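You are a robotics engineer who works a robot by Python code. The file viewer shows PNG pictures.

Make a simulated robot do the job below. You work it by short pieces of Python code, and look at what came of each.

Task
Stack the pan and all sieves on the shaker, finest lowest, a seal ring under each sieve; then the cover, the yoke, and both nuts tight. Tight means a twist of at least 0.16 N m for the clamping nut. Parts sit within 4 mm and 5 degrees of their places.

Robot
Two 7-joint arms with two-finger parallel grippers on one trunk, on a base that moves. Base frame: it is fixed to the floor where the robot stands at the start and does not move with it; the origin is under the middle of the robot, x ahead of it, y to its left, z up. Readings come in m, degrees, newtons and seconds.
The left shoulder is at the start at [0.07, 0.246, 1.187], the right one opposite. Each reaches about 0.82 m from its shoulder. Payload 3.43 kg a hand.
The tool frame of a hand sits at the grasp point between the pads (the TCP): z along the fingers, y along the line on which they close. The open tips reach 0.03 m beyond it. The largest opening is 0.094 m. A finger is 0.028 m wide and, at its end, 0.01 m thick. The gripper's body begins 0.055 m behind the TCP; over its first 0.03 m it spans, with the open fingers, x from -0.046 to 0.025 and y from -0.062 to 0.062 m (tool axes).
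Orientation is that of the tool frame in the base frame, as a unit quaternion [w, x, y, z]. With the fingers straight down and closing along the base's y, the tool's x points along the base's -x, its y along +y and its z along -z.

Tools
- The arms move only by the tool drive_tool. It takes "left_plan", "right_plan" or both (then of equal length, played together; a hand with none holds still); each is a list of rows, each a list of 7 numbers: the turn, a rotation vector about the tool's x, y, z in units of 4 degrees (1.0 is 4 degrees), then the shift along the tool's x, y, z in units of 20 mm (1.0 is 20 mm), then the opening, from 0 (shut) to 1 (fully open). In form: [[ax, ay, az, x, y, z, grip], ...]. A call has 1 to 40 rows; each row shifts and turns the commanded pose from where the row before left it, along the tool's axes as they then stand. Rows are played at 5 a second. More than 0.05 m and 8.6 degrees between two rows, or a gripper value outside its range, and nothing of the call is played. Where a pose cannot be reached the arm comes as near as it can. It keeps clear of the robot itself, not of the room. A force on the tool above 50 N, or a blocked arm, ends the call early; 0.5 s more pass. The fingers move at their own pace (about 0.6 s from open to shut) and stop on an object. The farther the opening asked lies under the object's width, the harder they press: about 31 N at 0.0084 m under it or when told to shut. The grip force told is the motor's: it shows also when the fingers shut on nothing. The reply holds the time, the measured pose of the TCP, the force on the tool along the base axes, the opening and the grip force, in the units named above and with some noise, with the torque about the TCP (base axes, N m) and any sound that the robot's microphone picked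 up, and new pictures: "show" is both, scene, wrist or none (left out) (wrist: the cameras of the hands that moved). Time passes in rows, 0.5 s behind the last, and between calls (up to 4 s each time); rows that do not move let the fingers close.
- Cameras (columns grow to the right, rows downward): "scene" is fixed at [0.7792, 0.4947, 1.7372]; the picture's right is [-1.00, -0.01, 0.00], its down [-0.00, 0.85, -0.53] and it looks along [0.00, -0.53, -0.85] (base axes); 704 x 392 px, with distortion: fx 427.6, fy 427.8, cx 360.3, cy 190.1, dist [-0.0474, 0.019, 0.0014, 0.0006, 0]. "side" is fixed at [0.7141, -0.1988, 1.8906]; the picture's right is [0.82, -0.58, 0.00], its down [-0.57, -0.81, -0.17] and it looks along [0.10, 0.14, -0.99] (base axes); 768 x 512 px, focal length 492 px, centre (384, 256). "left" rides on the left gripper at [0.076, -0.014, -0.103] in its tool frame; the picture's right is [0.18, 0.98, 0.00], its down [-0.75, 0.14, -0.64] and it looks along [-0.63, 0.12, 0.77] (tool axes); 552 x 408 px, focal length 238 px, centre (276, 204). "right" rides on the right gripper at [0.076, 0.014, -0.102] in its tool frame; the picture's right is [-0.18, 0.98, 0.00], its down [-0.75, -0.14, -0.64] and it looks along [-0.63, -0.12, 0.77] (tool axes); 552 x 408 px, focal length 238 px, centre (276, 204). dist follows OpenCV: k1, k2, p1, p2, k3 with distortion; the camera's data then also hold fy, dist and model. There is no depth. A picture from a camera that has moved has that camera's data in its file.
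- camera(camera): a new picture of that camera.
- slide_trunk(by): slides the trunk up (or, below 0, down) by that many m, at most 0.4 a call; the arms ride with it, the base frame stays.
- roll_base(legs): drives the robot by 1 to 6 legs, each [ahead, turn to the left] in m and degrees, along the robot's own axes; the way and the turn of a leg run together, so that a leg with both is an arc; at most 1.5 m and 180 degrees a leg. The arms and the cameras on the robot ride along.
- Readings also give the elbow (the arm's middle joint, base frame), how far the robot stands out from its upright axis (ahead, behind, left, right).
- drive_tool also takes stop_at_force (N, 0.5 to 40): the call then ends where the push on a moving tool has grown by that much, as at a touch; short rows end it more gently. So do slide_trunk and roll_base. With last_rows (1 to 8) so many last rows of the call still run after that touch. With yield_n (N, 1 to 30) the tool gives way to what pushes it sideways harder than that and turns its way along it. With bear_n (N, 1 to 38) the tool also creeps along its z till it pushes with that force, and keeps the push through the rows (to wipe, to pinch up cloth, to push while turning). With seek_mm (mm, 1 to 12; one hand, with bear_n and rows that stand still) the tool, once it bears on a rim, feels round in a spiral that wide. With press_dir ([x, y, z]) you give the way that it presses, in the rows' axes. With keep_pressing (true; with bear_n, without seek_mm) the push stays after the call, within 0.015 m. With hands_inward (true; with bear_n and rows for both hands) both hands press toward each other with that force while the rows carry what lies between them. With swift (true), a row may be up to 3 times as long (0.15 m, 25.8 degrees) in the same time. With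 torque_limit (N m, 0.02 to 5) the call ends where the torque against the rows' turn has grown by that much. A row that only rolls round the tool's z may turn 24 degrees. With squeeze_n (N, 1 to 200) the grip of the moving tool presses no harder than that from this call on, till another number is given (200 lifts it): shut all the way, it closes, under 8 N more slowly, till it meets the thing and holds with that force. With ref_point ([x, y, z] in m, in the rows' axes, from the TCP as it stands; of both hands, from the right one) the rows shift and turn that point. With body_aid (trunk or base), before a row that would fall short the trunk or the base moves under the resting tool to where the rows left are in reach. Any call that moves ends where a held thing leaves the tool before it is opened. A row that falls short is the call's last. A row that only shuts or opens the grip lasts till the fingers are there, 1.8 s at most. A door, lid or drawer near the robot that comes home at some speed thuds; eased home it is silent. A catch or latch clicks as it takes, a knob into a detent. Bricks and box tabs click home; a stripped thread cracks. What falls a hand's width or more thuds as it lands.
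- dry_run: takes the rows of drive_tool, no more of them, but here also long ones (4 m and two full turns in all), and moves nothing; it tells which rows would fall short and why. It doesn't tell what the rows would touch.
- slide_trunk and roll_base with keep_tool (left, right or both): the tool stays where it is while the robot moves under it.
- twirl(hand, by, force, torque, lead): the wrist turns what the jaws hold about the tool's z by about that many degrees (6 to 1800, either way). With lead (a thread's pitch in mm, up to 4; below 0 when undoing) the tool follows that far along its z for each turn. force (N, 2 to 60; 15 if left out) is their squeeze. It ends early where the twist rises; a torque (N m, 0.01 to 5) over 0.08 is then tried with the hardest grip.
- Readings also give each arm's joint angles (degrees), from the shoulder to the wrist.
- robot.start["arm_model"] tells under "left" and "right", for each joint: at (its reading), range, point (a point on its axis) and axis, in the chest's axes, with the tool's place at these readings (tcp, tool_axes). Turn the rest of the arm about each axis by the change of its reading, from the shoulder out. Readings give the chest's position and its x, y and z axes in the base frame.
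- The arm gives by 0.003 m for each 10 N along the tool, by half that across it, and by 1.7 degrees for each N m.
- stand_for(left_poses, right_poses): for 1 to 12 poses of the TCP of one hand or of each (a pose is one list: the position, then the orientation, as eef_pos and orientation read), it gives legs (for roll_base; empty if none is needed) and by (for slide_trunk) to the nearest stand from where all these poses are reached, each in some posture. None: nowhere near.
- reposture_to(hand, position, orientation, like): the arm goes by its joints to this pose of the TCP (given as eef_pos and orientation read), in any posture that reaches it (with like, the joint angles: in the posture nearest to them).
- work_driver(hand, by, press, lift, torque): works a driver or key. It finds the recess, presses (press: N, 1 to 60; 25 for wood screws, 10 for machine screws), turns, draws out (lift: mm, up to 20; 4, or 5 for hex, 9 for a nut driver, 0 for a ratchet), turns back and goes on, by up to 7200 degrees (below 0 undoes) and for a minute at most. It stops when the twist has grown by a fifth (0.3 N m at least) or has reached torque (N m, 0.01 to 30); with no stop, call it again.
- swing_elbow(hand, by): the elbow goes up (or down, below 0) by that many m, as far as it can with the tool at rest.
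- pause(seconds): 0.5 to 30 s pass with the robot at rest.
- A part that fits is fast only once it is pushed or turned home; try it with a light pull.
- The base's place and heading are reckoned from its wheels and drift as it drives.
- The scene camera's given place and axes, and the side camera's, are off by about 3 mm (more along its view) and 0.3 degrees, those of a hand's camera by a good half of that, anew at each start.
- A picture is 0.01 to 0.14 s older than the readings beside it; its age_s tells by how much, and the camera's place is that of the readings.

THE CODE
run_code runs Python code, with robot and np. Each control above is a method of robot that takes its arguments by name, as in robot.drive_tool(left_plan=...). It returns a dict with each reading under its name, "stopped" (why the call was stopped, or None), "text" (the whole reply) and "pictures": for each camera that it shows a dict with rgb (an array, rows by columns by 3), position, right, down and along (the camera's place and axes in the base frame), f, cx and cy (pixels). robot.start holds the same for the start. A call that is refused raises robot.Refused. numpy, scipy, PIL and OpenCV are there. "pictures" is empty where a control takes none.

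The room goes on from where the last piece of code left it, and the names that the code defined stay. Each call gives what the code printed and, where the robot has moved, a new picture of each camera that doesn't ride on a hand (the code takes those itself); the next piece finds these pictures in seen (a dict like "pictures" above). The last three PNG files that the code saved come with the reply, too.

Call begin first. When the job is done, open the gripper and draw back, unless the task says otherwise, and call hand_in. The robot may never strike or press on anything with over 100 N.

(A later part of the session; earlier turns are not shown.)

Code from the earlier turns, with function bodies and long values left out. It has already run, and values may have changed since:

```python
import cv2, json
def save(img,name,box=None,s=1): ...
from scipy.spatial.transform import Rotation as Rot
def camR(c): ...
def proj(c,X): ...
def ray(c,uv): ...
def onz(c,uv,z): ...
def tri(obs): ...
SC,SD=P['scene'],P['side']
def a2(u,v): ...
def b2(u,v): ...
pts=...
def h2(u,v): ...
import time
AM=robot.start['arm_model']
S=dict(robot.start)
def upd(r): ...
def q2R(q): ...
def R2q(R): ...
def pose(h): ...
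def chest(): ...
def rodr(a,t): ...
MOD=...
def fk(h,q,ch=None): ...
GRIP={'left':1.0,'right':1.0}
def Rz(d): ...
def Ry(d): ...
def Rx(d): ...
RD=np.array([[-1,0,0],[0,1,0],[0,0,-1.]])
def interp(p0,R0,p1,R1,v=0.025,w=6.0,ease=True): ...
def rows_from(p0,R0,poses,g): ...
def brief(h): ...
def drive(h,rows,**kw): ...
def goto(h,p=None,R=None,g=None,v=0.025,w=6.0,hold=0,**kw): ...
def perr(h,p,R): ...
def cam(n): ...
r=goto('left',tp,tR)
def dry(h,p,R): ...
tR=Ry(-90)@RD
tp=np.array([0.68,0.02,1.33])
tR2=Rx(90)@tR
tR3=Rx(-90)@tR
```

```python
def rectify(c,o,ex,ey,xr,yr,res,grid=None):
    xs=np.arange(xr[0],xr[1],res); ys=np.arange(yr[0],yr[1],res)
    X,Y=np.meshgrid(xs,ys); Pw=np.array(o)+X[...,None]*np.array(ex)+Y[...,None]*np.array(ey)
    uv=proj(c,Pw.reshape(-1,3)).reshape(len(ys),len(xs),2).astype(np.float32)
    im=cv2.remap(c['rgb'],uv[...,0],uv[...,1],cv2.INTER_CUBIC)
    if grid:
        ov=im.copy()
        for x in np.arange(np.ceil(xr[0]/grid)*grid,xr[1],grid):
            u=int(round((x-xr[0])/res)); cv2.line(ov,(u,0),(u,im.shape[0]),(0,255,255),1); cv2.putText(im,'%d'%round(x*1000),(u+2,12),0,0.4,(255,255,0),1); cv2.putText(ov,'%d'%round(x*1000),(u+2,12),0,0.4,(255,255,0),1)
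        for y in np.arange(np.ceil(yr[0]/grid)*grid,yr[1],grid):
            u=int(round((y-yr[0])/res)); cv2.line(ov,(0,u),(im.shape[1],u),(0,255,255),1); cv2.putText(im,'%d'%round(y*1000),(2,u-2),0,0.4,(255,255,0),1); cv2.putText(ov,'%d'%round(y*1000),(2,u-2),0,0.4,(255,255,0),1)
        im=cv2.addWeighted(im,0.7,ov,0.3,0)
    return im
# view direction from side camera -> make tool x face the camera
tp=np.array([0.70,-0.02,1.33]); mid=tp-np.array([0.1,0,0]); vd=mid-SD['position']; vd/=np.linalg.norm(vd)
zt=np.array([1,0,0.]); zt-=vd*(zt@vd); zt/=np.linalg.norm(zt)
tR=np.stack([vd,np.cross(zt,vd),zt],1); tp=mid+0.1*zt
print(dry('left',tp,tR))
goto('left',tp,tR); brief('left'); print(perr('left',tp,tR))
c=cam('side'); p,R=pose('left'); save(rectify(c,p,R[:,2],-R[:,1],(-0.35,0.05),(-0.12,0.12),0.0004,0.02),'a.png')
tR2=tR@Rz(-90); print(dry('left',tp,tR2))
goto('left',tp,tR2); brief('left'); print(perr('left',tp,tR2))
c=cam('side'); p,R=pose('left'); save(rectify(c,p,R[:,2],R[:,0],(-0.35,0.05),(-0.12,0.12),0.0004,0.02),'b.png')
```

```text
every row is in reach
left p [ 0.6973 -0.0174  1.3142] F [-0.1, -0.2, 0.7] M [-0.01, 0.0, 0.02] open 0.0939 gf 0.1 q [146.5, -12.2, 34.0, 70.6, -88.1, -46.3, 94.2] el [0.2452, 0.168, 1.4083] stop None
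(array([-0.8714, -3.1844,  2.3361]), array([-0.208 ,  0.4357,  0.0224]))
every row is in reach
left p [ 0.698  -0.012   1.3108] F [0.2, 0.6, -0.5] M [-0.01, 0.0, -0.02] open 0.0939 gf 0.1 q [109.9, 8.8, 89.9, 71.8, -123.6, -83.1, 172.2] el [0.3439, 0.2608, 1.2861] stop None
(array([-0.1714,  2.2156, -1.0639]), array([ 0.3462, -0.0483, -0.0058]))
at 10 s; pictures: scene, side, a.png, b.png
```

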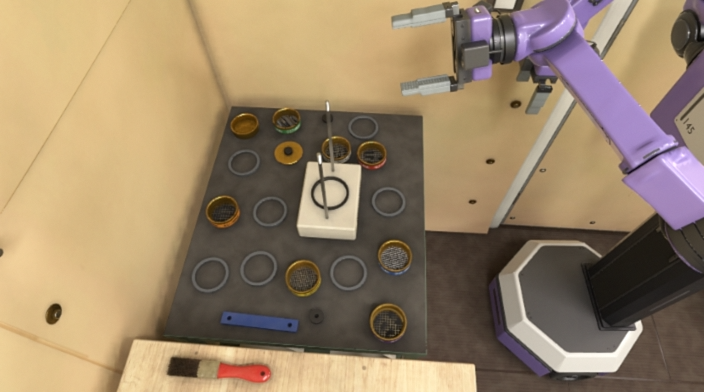

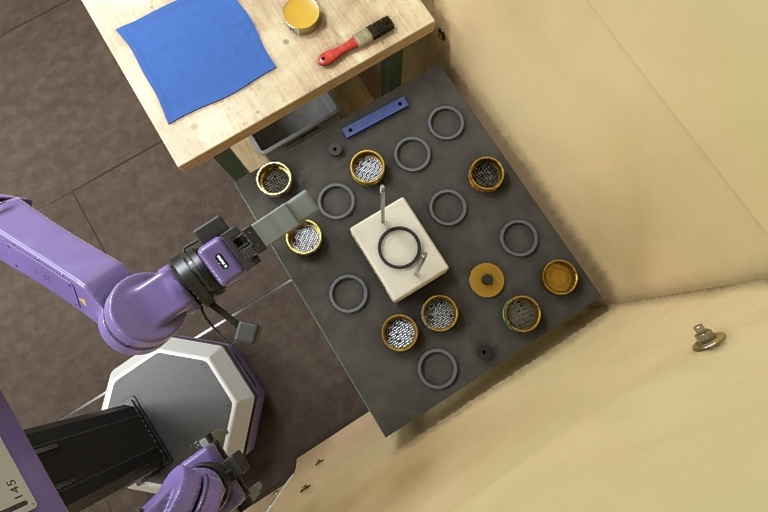

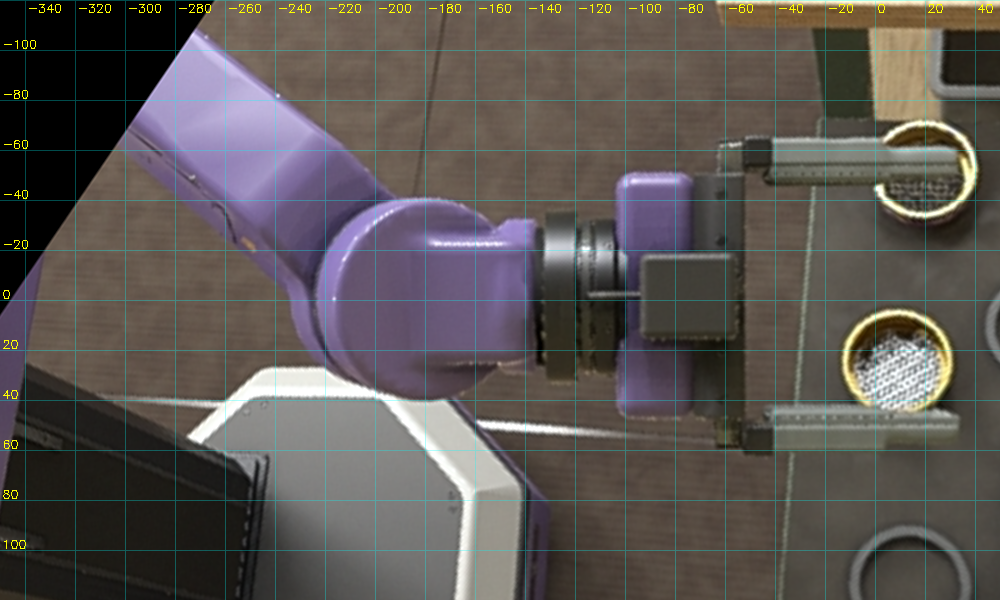

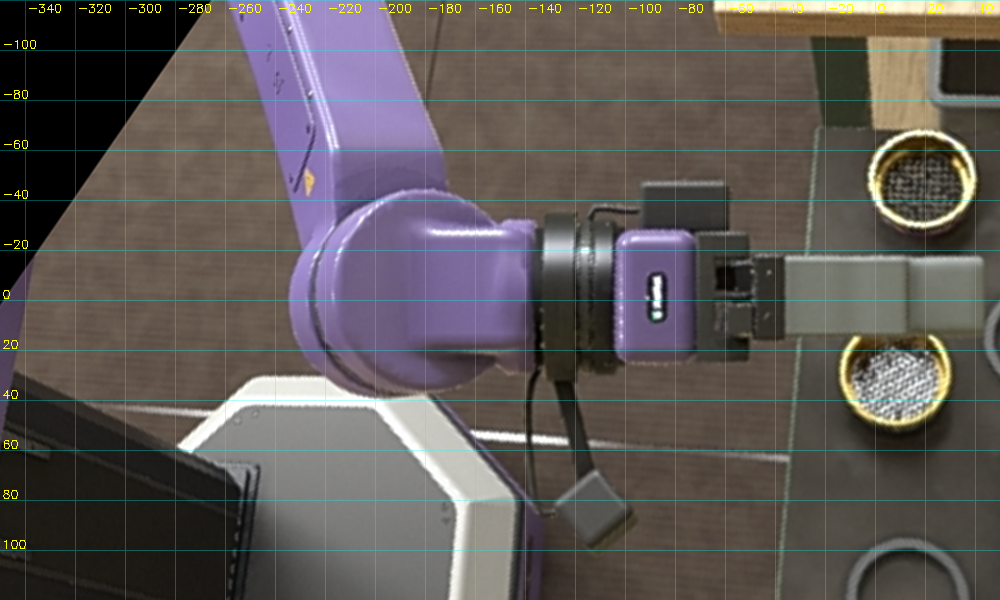

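```python
for i in range(2):
    r=upd(robot.pause(seconds=1)); print(perr('left',tp,tR2), fk('left',S['left_joint angles'])[0]-pose('left')[0])
goto('left',tp,tR,hold=3); print(perr('left',tp,tR), fk('left',S['left_joint angles'])[0]-pose('left')[0])
tp=np.array([0.45,0.15,1.15]); tR=RD
goto('left',tp,tR,hold=3); print(perr('left',tp,tR), fk('left',S['left_joint angles'])[0]-pose('left')[0]); brief('left')
r=upd(robot.pause(seconds=1)); print(perr('left',tp,tR))
goto('left',tp,tR,hold=3); print(perr('left',tp,tR))
goto('left',tp,tR,hold=3); print(perr('left',tp,tR))
```

```text
(array([ 0.2286,  1.3156, -2.2639]), array([ 0.337 , -0.1435, -0.1361])) [-0.0014  0.0012  0.0007]
(array([ 0.2286,  1.4156, -2.2639]), array([ 0.337 , -0.1435, -0.1361])) [-0.0014  0.0009  0.0007]
(array([0.3286, 0.1156, 2.8361]), array([-0.1136, -0.0536,  0.02  ])) [-0.0015 -0.0006 -0.0014]
(array([ 0.3, -0.2, -1.3]), array([-0.2292,  0.    ,  0.1146])) [-0.0018  0.0001 -0.0004]
left p [0.4503 0.1498 1.1487] F [0.0, 0.0, 0.4] M [0.0, 0.04, 0.01] open 0.0939 gf 0.0 q [125.2, 43.9, 74.6, 107.1, -26.5, -112.6, 97.3] el [0.2606, 0.4285, 1.3126] stop None
(array([ 0.5, -0.1, -1.2]), array([-0.2292,  0.    ,  0.1146]))
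(array([-0.6, -0.1, -0.8]), array([-0.2292,  0.    ,  0.1146]))
(array([-0.4,  0.6, -0.5]), array([0.3438, 0.    , 0.1146]))
at 23 s; pictures: scene, side
```

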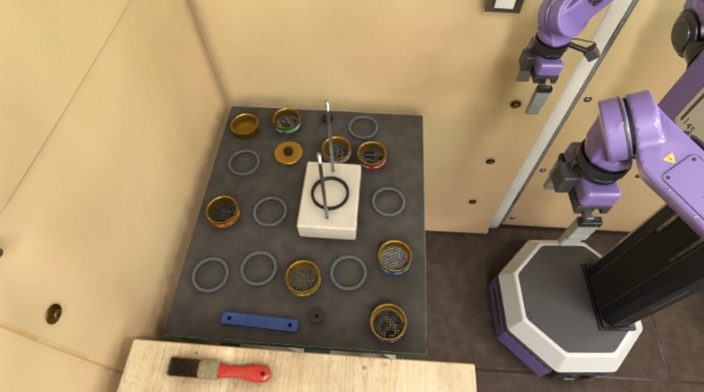

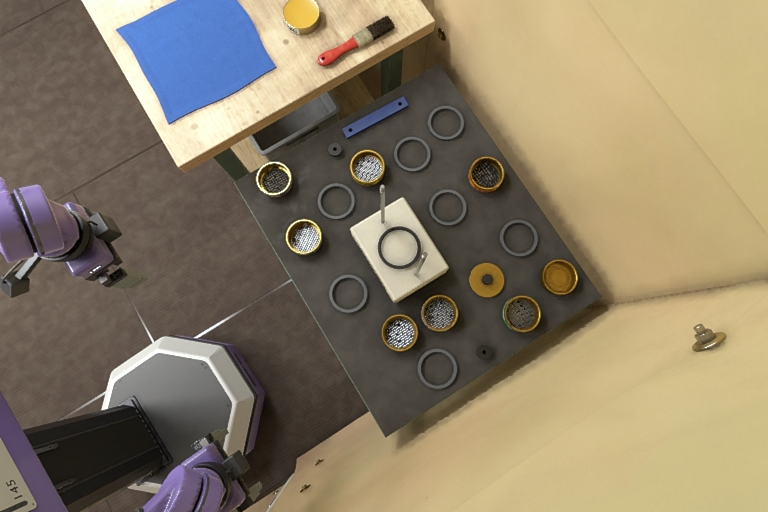

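```python
I3=(np.zeros(3),np.eye(3))
Z={}
for h in ('left','right'):
    p,R,pt,ax=fk(h,np.zeros(7),I3); Z[h]=dict(p=p,R=R,pt=pt,ax=ax)
def pk1(w,u,v):
    u=u-w*(w@u); v=v-w*(w@v); return np.arctan2(w@np.cross(u,v),u@v)
def dec3(a1,a2,a3,R):
    # R=Rot(a1)Rot(a2)Rot(a3)
    u=a3; v=R@a3; c=a1@a2
    al=(c*(a2@u)-(a1@v))/(c*c-1); be=(c*(a1@v)-(a2@u))/(c*c-1); x=np.cross(a1,a2)
    g2=(1-al*al-be*be-2*al*be*c)/(x@x)
    if g2<0: return []
    out=[]
    for s in (1,-1):
        z=al*a1+be*a2+s*np.sqrt(g2)*x
        t2=pk1(a2,u,z); t1=pk1(a1,z,v); Rr=(rodr(a1,t1)@rodr(a2,t2)).T@R
        e=np.cross(a3,a2); e/=np.linalg.norm(e); t3=pk1(a3,e,Rr@e)
        out.append(np.degrees([t1,t2,t3]))
    return out
Q4=np.linspace(2,144,285); 
for h in Z:
    z=Z[h]; z['W4']=np.array([rodr(z['ax'][3],np.radians(a))@(z['pt'][5]-z['pt'][3])+z['pt'][3]-z['pt'][1] for a in Q4]); z['D4']=np.linalg.norm(z['W4'],axis=1)
def ik(h,p,R,ch=None,step=10,marg=3):
    z=Z[h]; cp,cR=ch if ch is not None else chest(); rng=MOD[h]['rng']
    p=cR.T@(np.array(p)-cp); R=cR.T@R; Rw=R@z['R'].T
    W=p-Rw@(z['p']-z['pt'][5])-z['pt'][1]; d=np.linalg.norm(W)
    if d>z['D4'][0] or d<z['D4'][-1]: return []
    q4=np.interp(-d,-z['D4'],Q4); R4=rodr(z['ax'][3],np.radians(q4)); W0=R4@(z['pt'][5]-z['pt'][3])+z['pt'][3]-z['pt'][1]
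    a=W0/np.linalg.norm(W0); b=W/d; x=np.cross(a,b); Rref=rodr(x/np.linalg.norm(x),np.arctan2(np.linalg.norm(x),a@b))
    out=[]
    for psi in np.arange(0,360,step):
        Rs=rodr(b,np.radians(psi))@Rref
        for s in dec3(z['ax'][0],z['ax'][1],z['ax'][2],Rs):
            if np.any(s<rng[:3,0]+marg) or np.any(s>rng[:3,1]-marg): continue
            for w in dec3(z['ax'][4],z['ax'][5],z['ax'][6],(Rs@R4).T@Rw):
                if np.any(w<rng[4:,0]+marg) or np.any(w>rng[4:,1]-marg): continue
                out.append(np.r_[s,q4,w])
    return out
p,R=pose('left'); sol=ik('left',p,R); print(len(sol)); q=min(sol,key=lambda q:np.abs(q-S['left_joint angles']).sum()); print(q,S['left_joint angles'],fk('left',q)[0]-p)
# spheres
def spheres(h,q,ch=None,opening=0.094):
    p,R,pt,ax=fk(h,q,ch); L=[]
    for s in np.linspace(0,1,6): L.append((pt[1]+(pt[3]-pt[1])*s,0.068,'upper'))
    for s in np.linspace(0.12,0.85,8): L.append((pt[3]+(pt[5]-pt[3])*s,0.055,'fore'))
    L.append((pt[5],0.055,'wrist'))
    for c,r,n in hand_sph(h,opening): L.append((p+R@c,r,n))
    return L
def hand_sph(h,o):
    L=[((0,0,-0.155),0.038,'flange'),((0,0,-0.125),0.036,'flange')]
    for y in (-0.03,0,0.03):
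        for z in (-0.07,-0.09): L.append(((0,y,z),0.029,'body'))
    L+=[((-0.03,0,-0.068),0.021,'box'),((-0.03,0,-0.085),0.021,'box')]
    sy=-1 if h=='left' else 1
    L+=[((0.085,0.015*sy,-0.112),0.021,'cam'),((0.06,0.01*sy,-0.122),0.014,'cam'),((0.06,0.01*sy,-0.138),0.008,'cam')]
    for s in (-1,1):
        for x in (-0.008,0.008):
            for z in (-0.055,-0.04,-0.025,-0.01,0.002): L.append(((x,s*(o/2+0.0075),z),0.009,'fing'))
            for z in (0.014,0.024): L.append(((x,s*(o/2+0.005),z),0.006,'tip'))
    return [(np.array(c),r,n) for c,r,n in L]
ROD=[np.array([0.8602,0.0116]),np.array([0.8515,-0.1248])]
def sd_box(Pn,c,hs,yaw):
    q=np.abs((Pn-np.array(c))@Rz(yaw))-np.array(hs); return np.linalg.norm(np.maximum(q,0),axis=1)+np.minimum(q.max(1),0)
def sd_cyl(Pn,c,r,z0,z1):
    a=np.linalg.norm(Pn[:,:2]-np.array(c)[:2],axis=1)-r; b=np.maximum(z0-Pn[:,2],Pn[:,2]-z1)
    return np.hypot(np.maximum(a,0),np.maximum(b,0))+np.minimum(np.maximum(a,b),0)
OBST={}   # loose things: name -> (xy,r,z0,z1)
def env(Pn):
    d={}
    d['rodL']=sd_cyl(Pn,ROD[0],0.0045,0.8,1.097); d['rodR']=sd_cyl(Pn,ROD[1],0.0045,0.8,1.097)
    d['shaker']=sd_box(Pn,(0.8553,-0.0565,0.81),(0.07,0.094,0.031),-3.5)
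    d['table']=sd_box(Pn,(0.906,-0.047,0.39),(0.29,0.34,0.39),-3.3)
    d['bench']=sd_box(Pn,(0.93,0.83,0.445),(0.335,0.5,0.445),-3.3)
    d['wallR']=Pn[:,1]-(-0.365-0.05*(np.maximum(Pn[:,0],0.22)-0.22))
    d['wallF']=(1.215+0.058*Pn[:,1])-Pn[:,0]
    for k,(c,r,z0,z1) in OBST.items(): d[k]=sd_cyl(Pn,c,r,z0,z1)
    return d
def clear(h,q,ch=None,opening=0.094,skip=(),full=False):
    L=spheres(h,q,ch,opening); Pn=np.array([l[0] for l in L]); rr=np.array([l[1] for l in L]); nm=np.array([l[2] for l in L])
    res=[]
    for k,d in env(Pn).items():
        d=d-rr
        for (a,b) in skip:
            if b in (k,'*'): d=np.where(nm==a,9,d)
        i=np.argmin(d); res.append((round(float(d[i]),4),str(nm[i]),k))
    res.sort(); return res if full else res[0]
for h in Z: print(clear(h,S[h+'_joint angles'],full=True)[:3])
print('base front',onz(SC,(498.7,340),0.03),onz(SC,(489.2,285),0.03), onz(SC,(540,376),0.03))
print(tri([(SC,(400+430/4,100+915/4)),(SD,(670/3,130+643/3))]),tri([(SC,(400+395/4,100+705/4)),(SD,(760/3,130+800/3))]))
```

```text
21
[ 126.7458   43.278    72.9259  106.7034  -26.0859 -111.9662   96.4066] [125.6, 43.5, 74.4, 106.7, -26.1, -113.2, 97.5] [-0. -0.  0.]
[(0.2937, 'tip', 'bench'), (0.3779, 'tip', 'table'), (0.3978, 'box', 'rodL')]
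[(0.0351, 'upper', 'wallR'), (0.3088, 'tip', 'table'), (0.415, 'tip', 'shaker')]
base front [0.2431 0.1098 0.03  ] [ 0.2471 -0.1126  0.03  ] [0.1083 0.2415 0.03  ]
(array([0.2563, 0.1059, 0.1869]), [0.5629941619682193, 0.5996117385313562]) (array([ 0.2459, -0.0983,  0.1689]), [0.5356288416404109, 0.6227266392908412])
at 23 s; pictures: none, as the robot has not moved
```

```python
OBJ={}
for k,(a,b) in pts.items():
    OBJ[k]=tri([(SC,a2(*a)),(SD,b2(*b))])[0]
def mkch(x,y,hd,z): return np.array([x,y,z]),Rz(hd)
def best(h,p,R,ch,step=15,**kw):
    sol=ik(h,p,R,ch,step)
    if not sol: return None
    sc=[(clear(h,q,ch,**kw)[0],tuple(q)) for q in sol]; return max(sc)
SK=(('tip','*'),('fing','table'),('fing','shaker'))
names=['pan','green','white','red','orange','yellow','blue','purple','r1','r2','r3','r4','r5','r6','r7','cover','nutA','nutB','seat']
t=time.time()
for h,st in [('left',(0.32,0.02,0)),('left',(0.32,0.02,-30)),('left',(0.32,0.12,-55)),('right',(0.32,0.0,0)),('right',(0.32,0.0,25)),('right',(0.32,-0.03,45))]:
    out=[]
    for n in names:
        p=OBJ[n].copy(); p[2]=0.815 if n!='seat' else 0.875
        bb=-1
        for zc in (1.05,1.2):
            ch=mkch(*st,zc)
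            b=best(h,p,Rz(-20 if h=='left' else 0)@RD,ch,30,skip=SK,opening=0.05)
            if b: bb=max(bb,b[0])
        sh=ch[0]+ch[1]@Z[h]['pt'][1]
        out.append('%s %d(%.2f)'%(n,bb*1000,np.linalg.norm((p-sh)[:2])) if bb>-1 else '%s -(%.2f)'%(n,np.linalg.norm((p-sh)[:2])))
    print(h,st,', '.join(out))
print(time.time()-t)
```

```text
left (0.32, 0.02, 0) pan -(0.92), green -(0.85), white -(0.67), red -(0.59), orange -(0.79), yellow 64(0.53), blue 65(0.36), purple 36(0.33), r1 -(0.70), r2 -(0.84), r3 -(0.69), r4 42(0.46), r5 -(0.75), r6 -(0.65), r7 43(0.44), cover -(0.77), nutA 43(0.49), nutB -(0.78), seat -10(0.57)
left (0.32, 0.02, -30) pan -(0.79), green -(0.72), white -2(0.54), red 27(0.47), orange -(0.66), yellow 64(0.41), blue 65(0.22), purple 36(0.22), r1 18(0.58), r2 -(0.71), r3 25(0.56), r4 42(0.34), r5 -(0.63), r6 76(0.52), r7 43(0.31), cover -(0.64), nutA 43(0.37), nutB -(0.66), seat 5(0.43)
left (0.32, 0.12, -55) pan -(0.75), green -(0.69), white 17(0.51), red 27(0.45), orange 33(0.61), yellow 64(0.35), blue 65(0.18), purple 36(0.16), r1 18(0.56), r2 -(0.67), r3 47(0.51), r4 42(0.31), r5 35(0.57), r6 76(0.47), r7 43(0.26), cover -20(0.60), nutA 43(0.32), nutB -(0.63), seat 5(0.39)
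right (0.32, 0.0, 0) pan -(0.73), green 18(0.61), white 30(0.46), red 30(0.36), orange -(0.77), yellow -(0.65), blue 59(0.46), purple -(0.59), r1 17(0.39), r2 -(0.71), r3 -(0.66), r4 41(0.37), r5 -(0.84), r6 -(0.73), r7 42(0.56), cover 53(0.59), nutA -(0.68), nutB -6(0.50), seat 3(0.50)
right (0.32, 0.0, 25) pan -(0.64), green 18(0.52), white 30(0.36), red 30(0.26), orange -(0.66), yellow 23(0.54), blue 69(0.36), purple 35(0.50), r1 17(0.31), r2 47(0.61), r3 9(0.55), r4 41(0.25), r5 -(0.72), r6 -22(0.62), r7 42(0.45), cover 56(0.50), nutA 42(0.58), nutB -6(0.42), seat 3(0.39)
right (0.32, -0.03, 45) pan 29(0.59), green 18(0.48), white 30(0.31), red 30(0.21), orange 2(0.60), yellow 39(0.47), blue 69(0.29), purple 35(0.44), r1 17(0.28), r2 47(0.56), r3 32(0.48), r4 41(0.19), r5 -(0.66), r6 29(0.55), r7 42(0.39), cover 54(0.44), nutA 42(0.51), nutB -6(0.39), seat 3(0.33)
3.8163297176361084
at 23 s; pictures: none, as the robot has not moved
```

```python
goto('right',[0.40,-0.20,1.12],RD); brief('right')
r=upd(robot.roll_base(legs=[[0,6],[0.28,0],[0,-6]])); print(r['text'])
```

```text
STOPPED: stopped in row 5 (right hand): the arm was blocked (forearm on something outside); the commanded pose is now the measured one
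right p [ 0.3963 -0.2136  1.0761] F [-1.0, 1.1, 1.0] M [-0.04, 0.03, 0.01] open 0.0942 gf 0.0 q [169.7, 20.7, 14.4, 126.4, -12.7, -61.0, 46.7] el [0.1455, -0.3447, 1.4516] stop stopped in row 5 (right hand): the arm was blocked (forearm on something outside); the commanded pose is now the measured one
time_s: 27.6
left_eef_pos: [0.7263, 0.1751, 1.1514]
left_orientation: [0.0, 0.002, 1.0, 0.004]
left_contact_force: [0.5, 0.4, -1.0]
left_moment: [0.01, 0.02, -0.02]
left_opening: 0.0939
left_gripper_force: 0.1
left_joint angles: [125.8, 43.3, 74.3, 106.7, -25.9, -113.2, 97.6]
left_elbow: [0.5444, 0.4499, 1.3129]
right_eef_pos: [0.6695, -0.1865, 1.0755]
right_orientation: [0.0, 0.002, 1.0, -0.003]
right_contact_force: [-0.7, -0.1, -0.3]
right_moment: [0.0, 0.0, -0.01]
right_opening: 0.0942
right_gripper_force: 0.1
right_joint angles: [169.5, 21.6, 14.9, 126.4, -13.6, -61.5, 47.8]
right_elbow: [0.4232, -0.3184, 1.4503]
trunk travel left (down, up): [-0.766, 0.074]
robot x, y, heading: [0.2775, 0.0254, -0.2]
stands out: [0.505, 0.272, 0.497, 0.412]
chest position: [0.2756, 0.0283, 1.1863]
chest axes: [[1.0, -0.0052, 0.0002], [0.0052, 1.0, -0.0008], [-0.0002, 0.0008, 1.0]]
stops so far: 1
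at 28 s; pictures: scene, side
```

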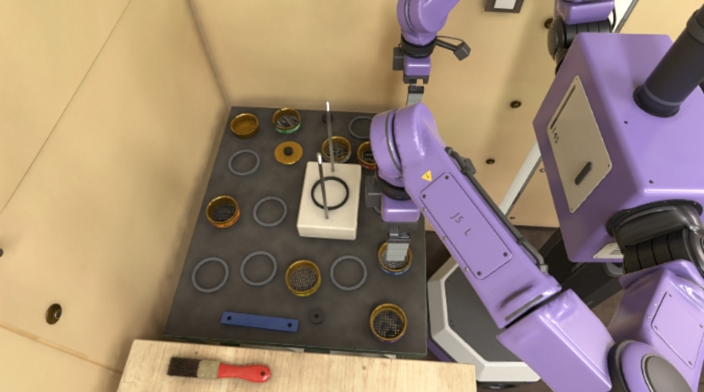

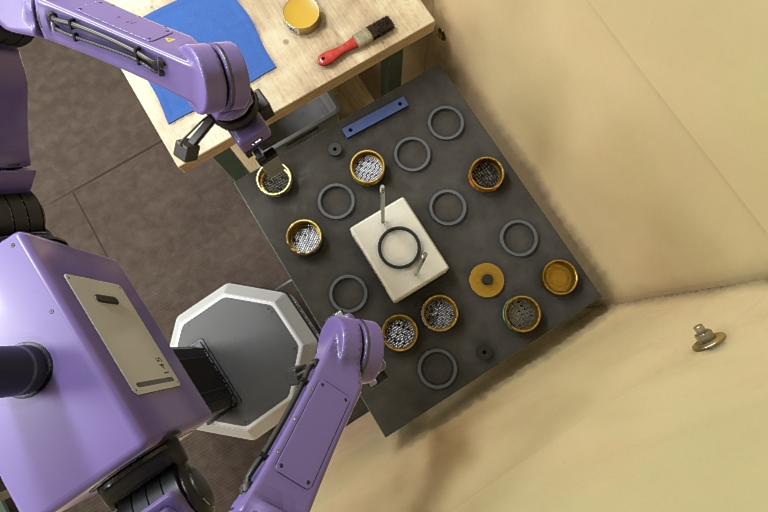

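```python
class Halt(Exception): pass
def drive(h,rows,ok=False,**kw):
    r=upd(robot.drive_tool(**{h+'_plan':rows},**kw))
    if r['stopped']:
        print('STOPPED:',r['stopped'])
        if not ok: brief(h); raise Halt(r['stopped'])
    return r
r=upd(robot.roll_base(legs=[[0,15]])); print(r['stopped'],S['robot x, y, heading'],S['stands out']); brief('right'); brief('left')
def jac(h,q,ch):
    p,R,pt,ax=fk(h,q,ch); return p,R,np.vstack([np.cross(ax,p-pt).T,ax.T])
def track(h,q,poses,ch=None,W=None):
    q=np.array(q,float); rng=MOD[h]['rng']; out=[]; W=np.ones(7) if W is None else W
    for pt_,Rt in poses:
        for it in range(8):
            p,R,J=jac(h,q,ch); e=np.r_[pt_-p,Rot.from_matrix(Rt@R.T).as_rotvec()]
            if np.linalg.norm(e)<1e-4: break
            w=W.copy()
            for k in range(3):
                dq=np.degrees(w*(J.T@np.linalg.solve((J*w)@J.T+1e-5*np.eye(6),e)))
                bad=((q>=rng[:,1]-0.3)&(dq>0))|((q<=rng[:,0]+0.3)&(dq<0))
                if not bad.any(): break
                w[bad]=0
            m=np.abs(dq).max(); 
            if m>10: dq*=10/m
            q=np.clip(q+dq,rng[:,0],rng[:,1])
        p,R,J=jac(h,q,ch); out.append((q.copy(),np.linalg.norm(pt_-p),np.degrees(np.linalg.norm(Rot.from_matrix(Rt@R.T).as_rotvec()))))
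    return out
ch0=(np.array([0,0,1.1864]),np.eye(3))
logs=[('left',[158.2,13,24.1,118.3,-11.5,-57.5,52.5],[169.7,6.9,31.4,108.1,-26.4,-62,87.7]),
('left',[169.7,6.9,31.4,108.1,-26.4,-62,87.7],[146.5,-12.2,34,70.6,-88.1,-46.3,94.2]),
('left',[146.5,-12.2,34,70.6,-88.1,-46.3,94.2],[109.9,8.8,89.9,71.8,-123.6,-83.1,172.2]),
('right',[169.5,3.8,5.7,128.4,5.6,-48.6,23],[169.7,20.7,14.4,126.4,-12.7,-61,46.7])]
for h,a,b in logs:
    p0,R0=fk(h,a,ch0)[:2]; p1,R1=fk(h,b,ch0)[:2]
    o=track(h,a,interp(p0,R0,p1,R1,0.01,3),ch0); print(np.round(o[-1][0],1),b, fk(h,o[-1][0],ch0)[2][3], fk(h,b,ch0)[2][3])
```

```text
None [0.2769, 0.0252, 14.9] [0.506, 0.272, 0.495, 0.414]
right p [ 0.7142 -0.0797  1.0745] F [0.6, 0.5, -0.6] M [0.04, -0.01, 0.01] open 0.0942 gf 0.1 q [169.4, 21.5, 14.9, 126.3, -13.6, -61.5, 47.8] el [0.5077, -0.2701, 1.4463] stop None
left p [0.6749 0.2855 1.1508] F [-0.1, -0.1, 0.1] M [0.03, 0.02, 0.0] open 0.0939 gf 0.1 q [125.8, 43.3, 74.2, 106.6, -25.9, -113.1, 97.4] el [0.4205, 0.5047, 1.3128] stop None
[169.8   6.8  31.3 108.1 -26.3 -61.9  87.6] [169.7, 6.9, 31.4, 108.1, -26.4, -62, 87.7] [0.1462 0.2654 1.4666] [0.1465 0.2658 1.4666]
[152.3 -23.   20.2  70.6 -75.4 -33.9  91.5] [146.5, -12.2, 34, 70.6, -88.1, -46.3, 94.2] [0.2166 0.1238 1.4059] [0.2446 0.1689 1.406 ]
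[149.8 -23.   18.3  64.5 -68.3 -33.2 172. ] [109.9, 8.8, 89.9, 71.8, -123.6, -83.1, 172.2] [0.2263 0.1247 1.3996] [0.3431 0.2613 1.2855]
[169.9  19.8  14.  126.4 -11.7 -60.5  45.6] [169.7, 20.7, 14.4, 126.4, -12.7, -61, 46.7] [ 0.1462 -0.3376  1.4521] [ 0.147  -0.3417  1.4504]
at 29 s; pictures: scene, side
```

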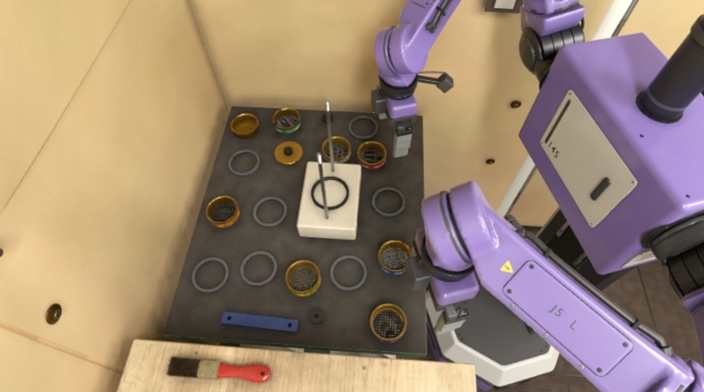

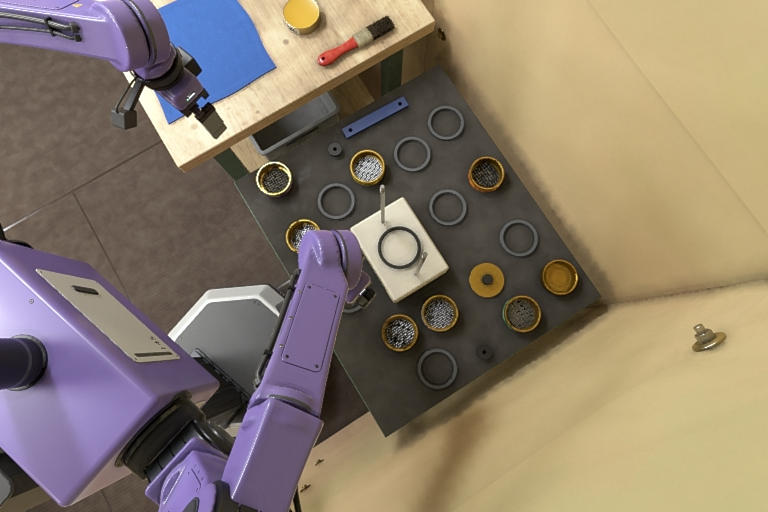

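```python
for n in ['pan','green','white','red','orange','yellow','blue','purple']: OBST[n]=(OBJ[n][:2].copy(),0.04,0.78,0.813)
OBST['cover']=(OBJ['cover'][:2].copy(),0.04,0.78,0.802)
OFF=np.zeros(3)  # true = reading + OFF (approx)
def chT():
    c=chest(); return c[0]+OFF,c[1]
def jmarg(h,q): rng=MOD[h]['rng']; return float(np.min(np.r_[q[:3]-rng[:3,0],q[4:]-rng[4:,0],rng[:,1]-q]))
def plan(h,ways,q=None,ch=None,opening=None,skip=(),start=None):
    q=np.array(S[h+'_joint angles'],float) if q is None else q; ch=chest() if ch is None else ch
    opening=S[h+'_opening'] if opening is None else opening
    p0,R0=fk(h,q,ch)[:2]; poses=[]
    for p,R in ways: poses+=interp(p0,R0,np.array(p,float),R,0.012,4,False); p0,R0=np.array(p,float),R
    o=track(h,q,poses,ch); c2=(ch[0]+OFF,ch[1])
    cl=min(clear(h,x[0],c2,opening,skip) for x in o)
    return dict(cl=cl,err=max(x[1] for x in o),aerr=max(x[2] for x in o),jm=min(jmarg(h,x[0]) for x in o),q=o[-1][0],q4=min(x[0][3] for x in o))
def go(h,p=None,R=None,g=None,mc=0.015,skip=(),v=0.025,w=6.0,fine=0,jm=1.0,quiet=True,**kw):
    p0,R0=pose(h); p=p0 if p is None else np.array(p,float); R=R0 if R is None else R
    pl=plan(h,[(p,R)],skip=skip,opening=max(S[h+'_opening'],0.094*(g if g is not None else 0)))
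    if pl['cl'][0]<mc or pl['err']>0.003 or pl['aerr']>1 or pl['jm']<jm: raise Halt('plan refused %s'%pl)
    r=goto(h,p,R,g,v,w,**kw)
    dev=np.linalg.norm(fk(h,pl['q'])[2][3]-fk(h,S[h+'_joint angles'])[2][3])
    if dev>0.03: print('elbow off prediction by',dev)
    for i in range(fine):
        e,a=perr(h,p,R)
        if np.abs(e).max()<0.5 and np.abs(a).max()<0.4: break
        r=goto(h,p,R,hold=1)
    if not quiet: print(pl['cl'],perr(h,p,R))
    return r
def jpath(h,q0,q1,ch=None,opening=None,skip=()):
    ch=chT() if ch is None else ch; opening=S[h+'_opening'] if opening is None else opening
    n=int(np.abs(np.array(q1)-q0).max()/4)+2
    return min(clear(h,np.array(q0)+(np.array(q1)-q0)*s,ch,opening,skip) for s in np.linspace(0,1,n))
def jgo(h,q,mc=0.03):
    cl=jpath(h,np.array(S[h+'_joint angles']),q)
    if cl[0]<mc: raise Halt('jpath %s'%(cl,))
    p,R=fk(h,q)[:2]
    r=upd(robot.reposture_to(hand=h,position=[float(x) for x in p],orientation=R2q(R),like=[float(x) for x in q]))
    if r['stopped']: raise Halt(r['stopped'])
    return r
def TR(az,tilt,roll=0): return Rz(az)@Ry(-tilt)@RD@Rz(roll)
CAMT={'left':np.array([0.076,-0.014,-0.103]),'right':np.array([0.076,0.014,-0.102])}
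def flip(c): return c['rgb'][::-1,::-1].copy()
def campose(h,cpos,R): return np.array(cpos)-R@CAMT[h]
SHOTS=[]
def shot(h,tag=''):
    c=dict(cam(h)); c['tag']=tag; c['h']=h; c['pose']=pose(h); c['base']=list(S['robot x, y, heading']); SHOTS.append(c); return c
def crop(c,X,half=60,s=6,fl=True):
    u,v=proj(c,X)[0]; M=np.array([[s,0,s*half-s*u],[0,s,s*half-s*v]],float)
    im=cv2.warpAffine(c['rgb'],M,(2*half*s,2*half*s),flags=cv2.INTER_CUBIC)
    return im[::-1,::-1].copy() if fl else im
R=TR(-5,45); p=campose('left',[0.60,0.255,0.875],R); print(p)
print(plan('left',[(p+[0,0,0.12],R),(p,R)]))
```

```text
[0.7273 0.2579 0.8559]
{'cl': (0.0147, 'tip', 'purple'), 'err': np.float64(1.0254515093629525e-06), 'aerr': np.float64(0.00015297683188837295), 'jm': 13.874845941251664, 'q': array([  79.0195,   48.2728,   66.1268,  119.5744, -147.7893,  -60.1965,  101.6424]), 'q4': np.float64(108.98558432317122)}
at 29 s; pictures: none, as the robot has not moved
```

```python
R=TR(-5,45); p=campose('left',[0.59,0.245,0.895],R)
go('left',p+[0,0,0.12],R); go('left',p,R,hold=1); brief('left')
c=shot('left','purple'); save(flip(c),'a.png',None,2); save(crop(c,OBJ['purple']-[0,0,0.012],70,6),'b.png')
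```

```text
left p [0.7166 0.2464 0.8752] F [-0.9, 0.2, -0.1] M [-0.01, 0.02, -0.03] open 0.0939 gf 0.0 q [81.9, 47.9, 65.1, 123.2, -145.4, -63.9, 103.9] el [0.4343, 0.5274, 1.1439] stop None
at 34 s; pictures: scene, side, a.png, b.png
```

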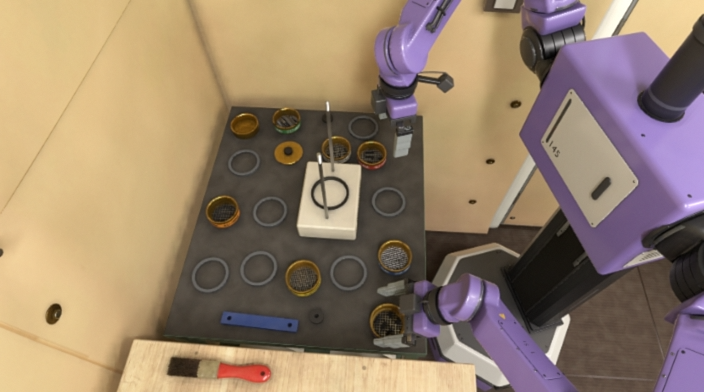

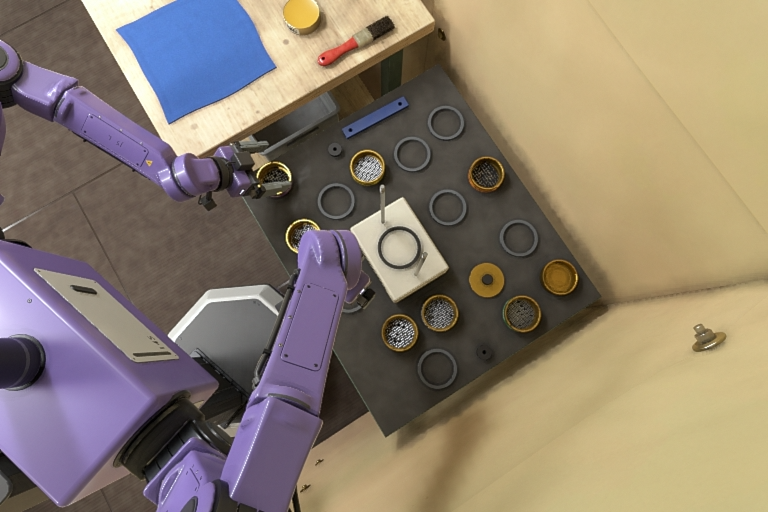

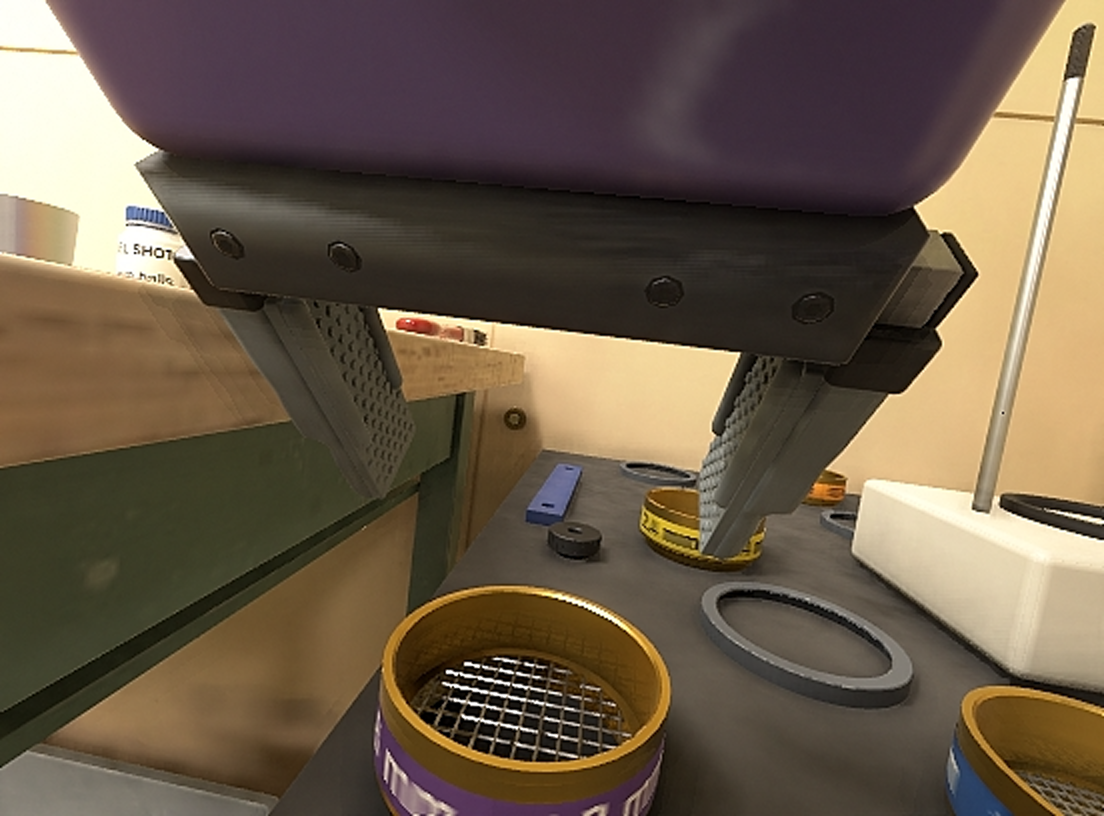

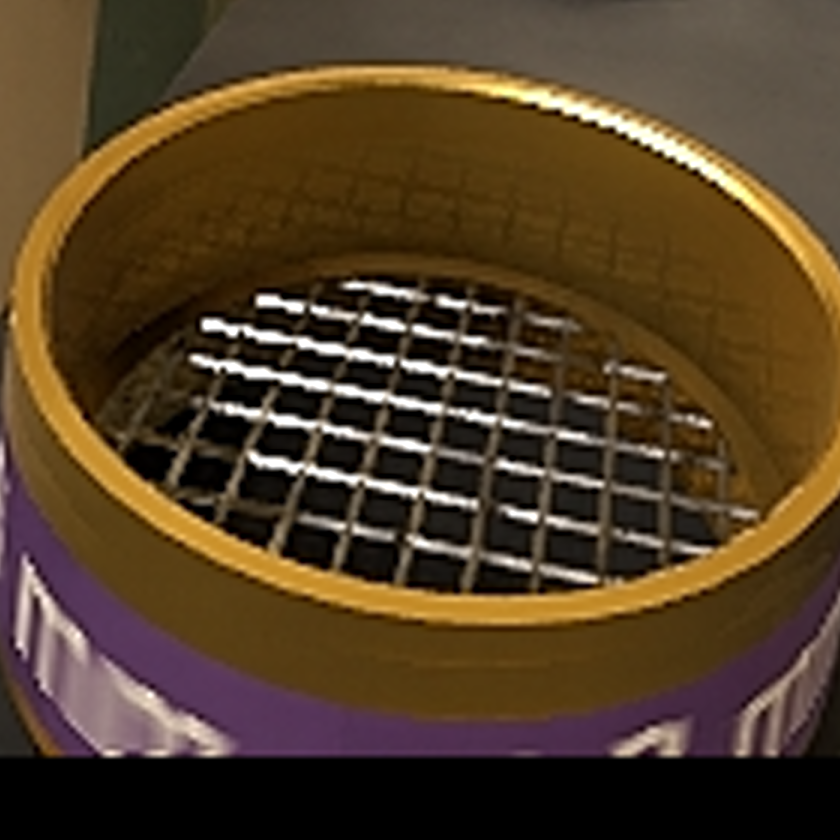

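```python
R=TR(-5,45); p=campose('left',[0.555,0.235,0.875],R)
go('left',p,R,hold=1,mc=0.012); c=shot('left','purple'); save(crop(c,OBJ['purple']-[0,0,0.012],70,6),'a.png')
R=TR(-15,42); p=campose('left',[0.555,0.125,0.885],R)
go('left',p,R,hold=1); c=shot('left','blue'); save(crop(c,OBJ['blue']-[0,0,0.012],70,6),'b.png'); save(flip(c),'c.png',None,2); brief('left')
```

```text
left p [0.6811 0.107  0.8587] F [0.3, 0.8, -0.1] M [-0.02, 0.01, -0.01] open 0.0939 gf 0.0 q [75.8, 26.7, 67.7, 120.3, -139.6, -76.1, 108.9] el [0.5053, 0.4503, 1.1094] stop None
at 37 s; pictures: scene, side, a.png, b.png, c.png
```

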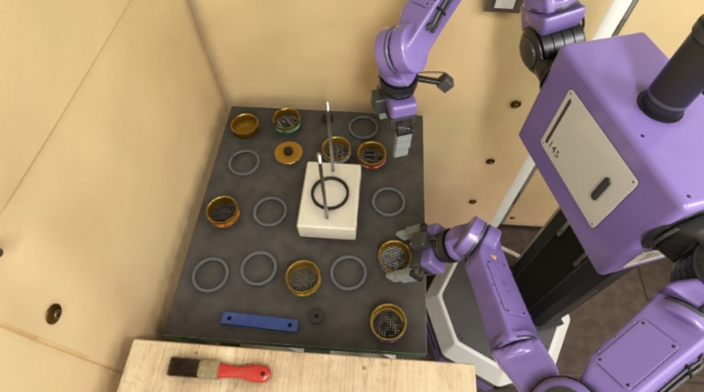

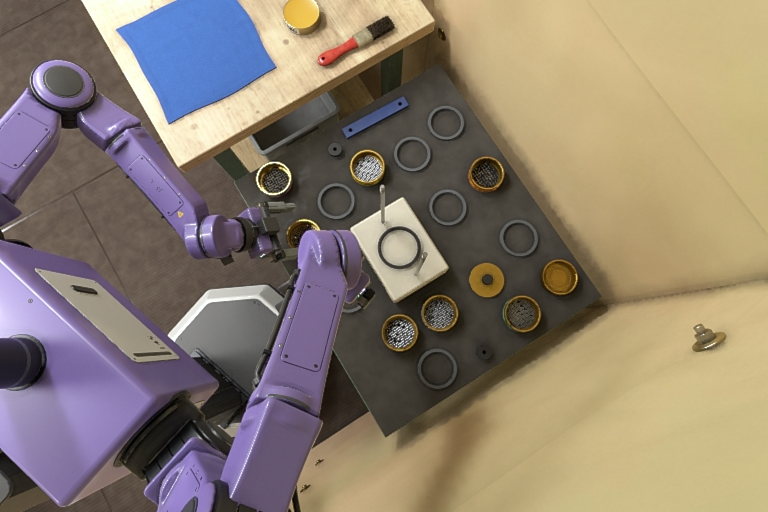

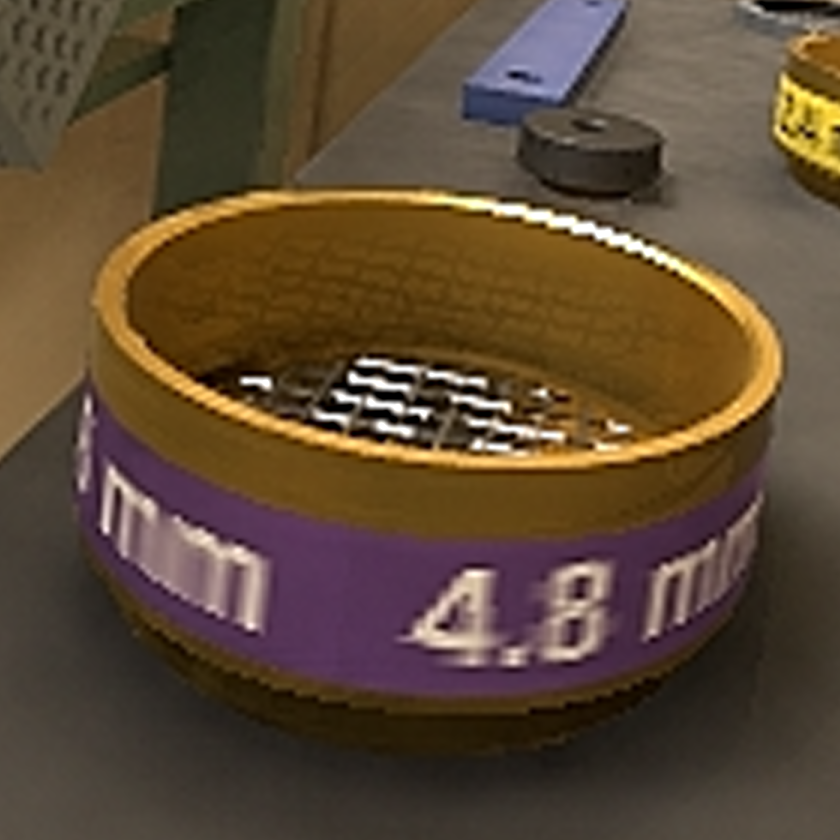

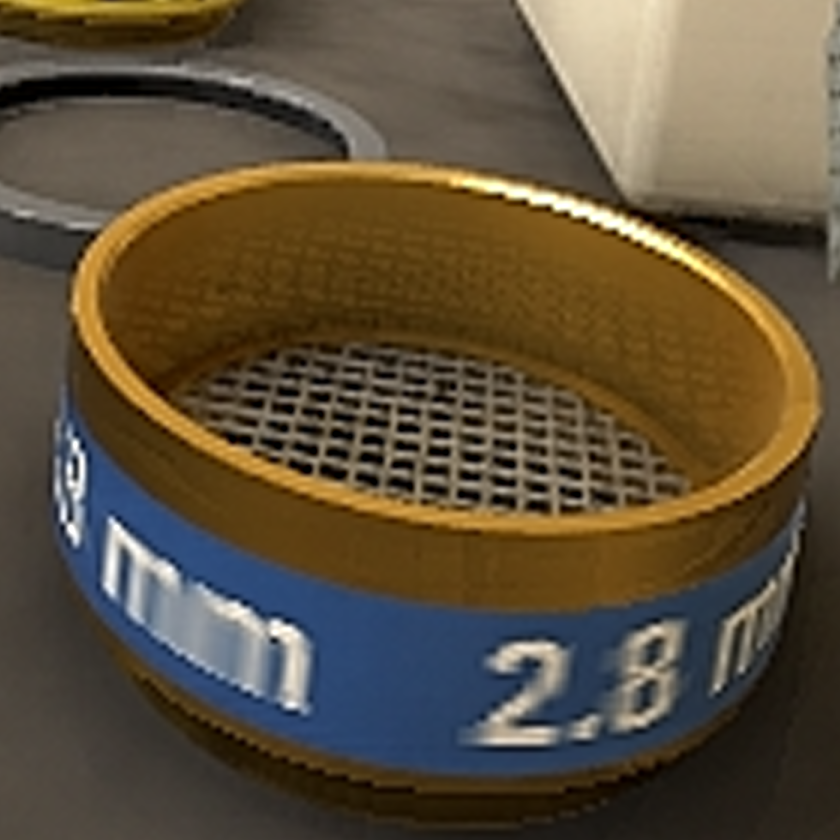

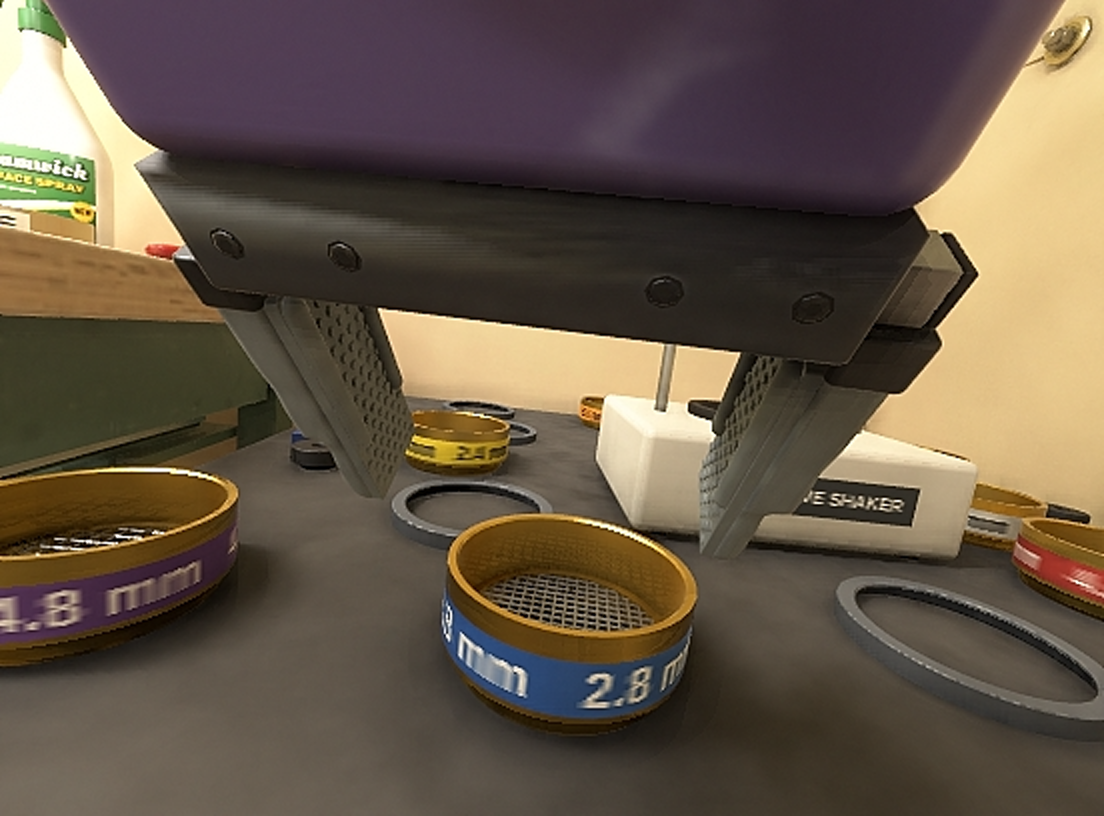

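```python
R=TR(-10,45); p=campose('left',[0.60,0.16,0.895],R)
go('left',p,R); 
R=TR(-10,42); p=campose('left',[0.675,0.165,0.88],R)
go('left',p,R,hold=1,mc=0.012); c=shot('left','r7'); save(crop(c,OBJ['r7'],80,6),'a.png')
R=TR(-5,42); p=campose('left',[0.76,0.175,0.885],R)
go('left',p,R,hold=1,mc=0.012); c=shot('left','yellow'); save(flip(c),'b.png',None,2); brief('left')
R=TR(-35,45); p=campose('left',[0.84,0.175,0.895],R); print(plan('left',[(p,R)]))
```

```text
left p [0.8851 0.1764 0.8578] F [0.1, 0.1, 0.2] M [0.01, -0.05, 0.0] open 0.0939 gf 0.1 q [81.5, 16.0, 70.3, 78.8, -124.1, -50.9, 84.5] el [0.5421, 0.4061, 1.1349] stop None
{'cl': (0.0185, 'tip', 'yellow'), 'err': np.float64(1.9724341548969686e-05), 'aerr': np.float64(0.004974343428034823), 'jm': 25.367429693407246, 'q': array([ 77.1854,   2.3674,  77.5403,  48.3773, -80.0524, -31.1802,   3.6357]), 'q4': np.float64(48.377273988019894)}
at 42 s; pictures: scene, side, a.png, b.png
```

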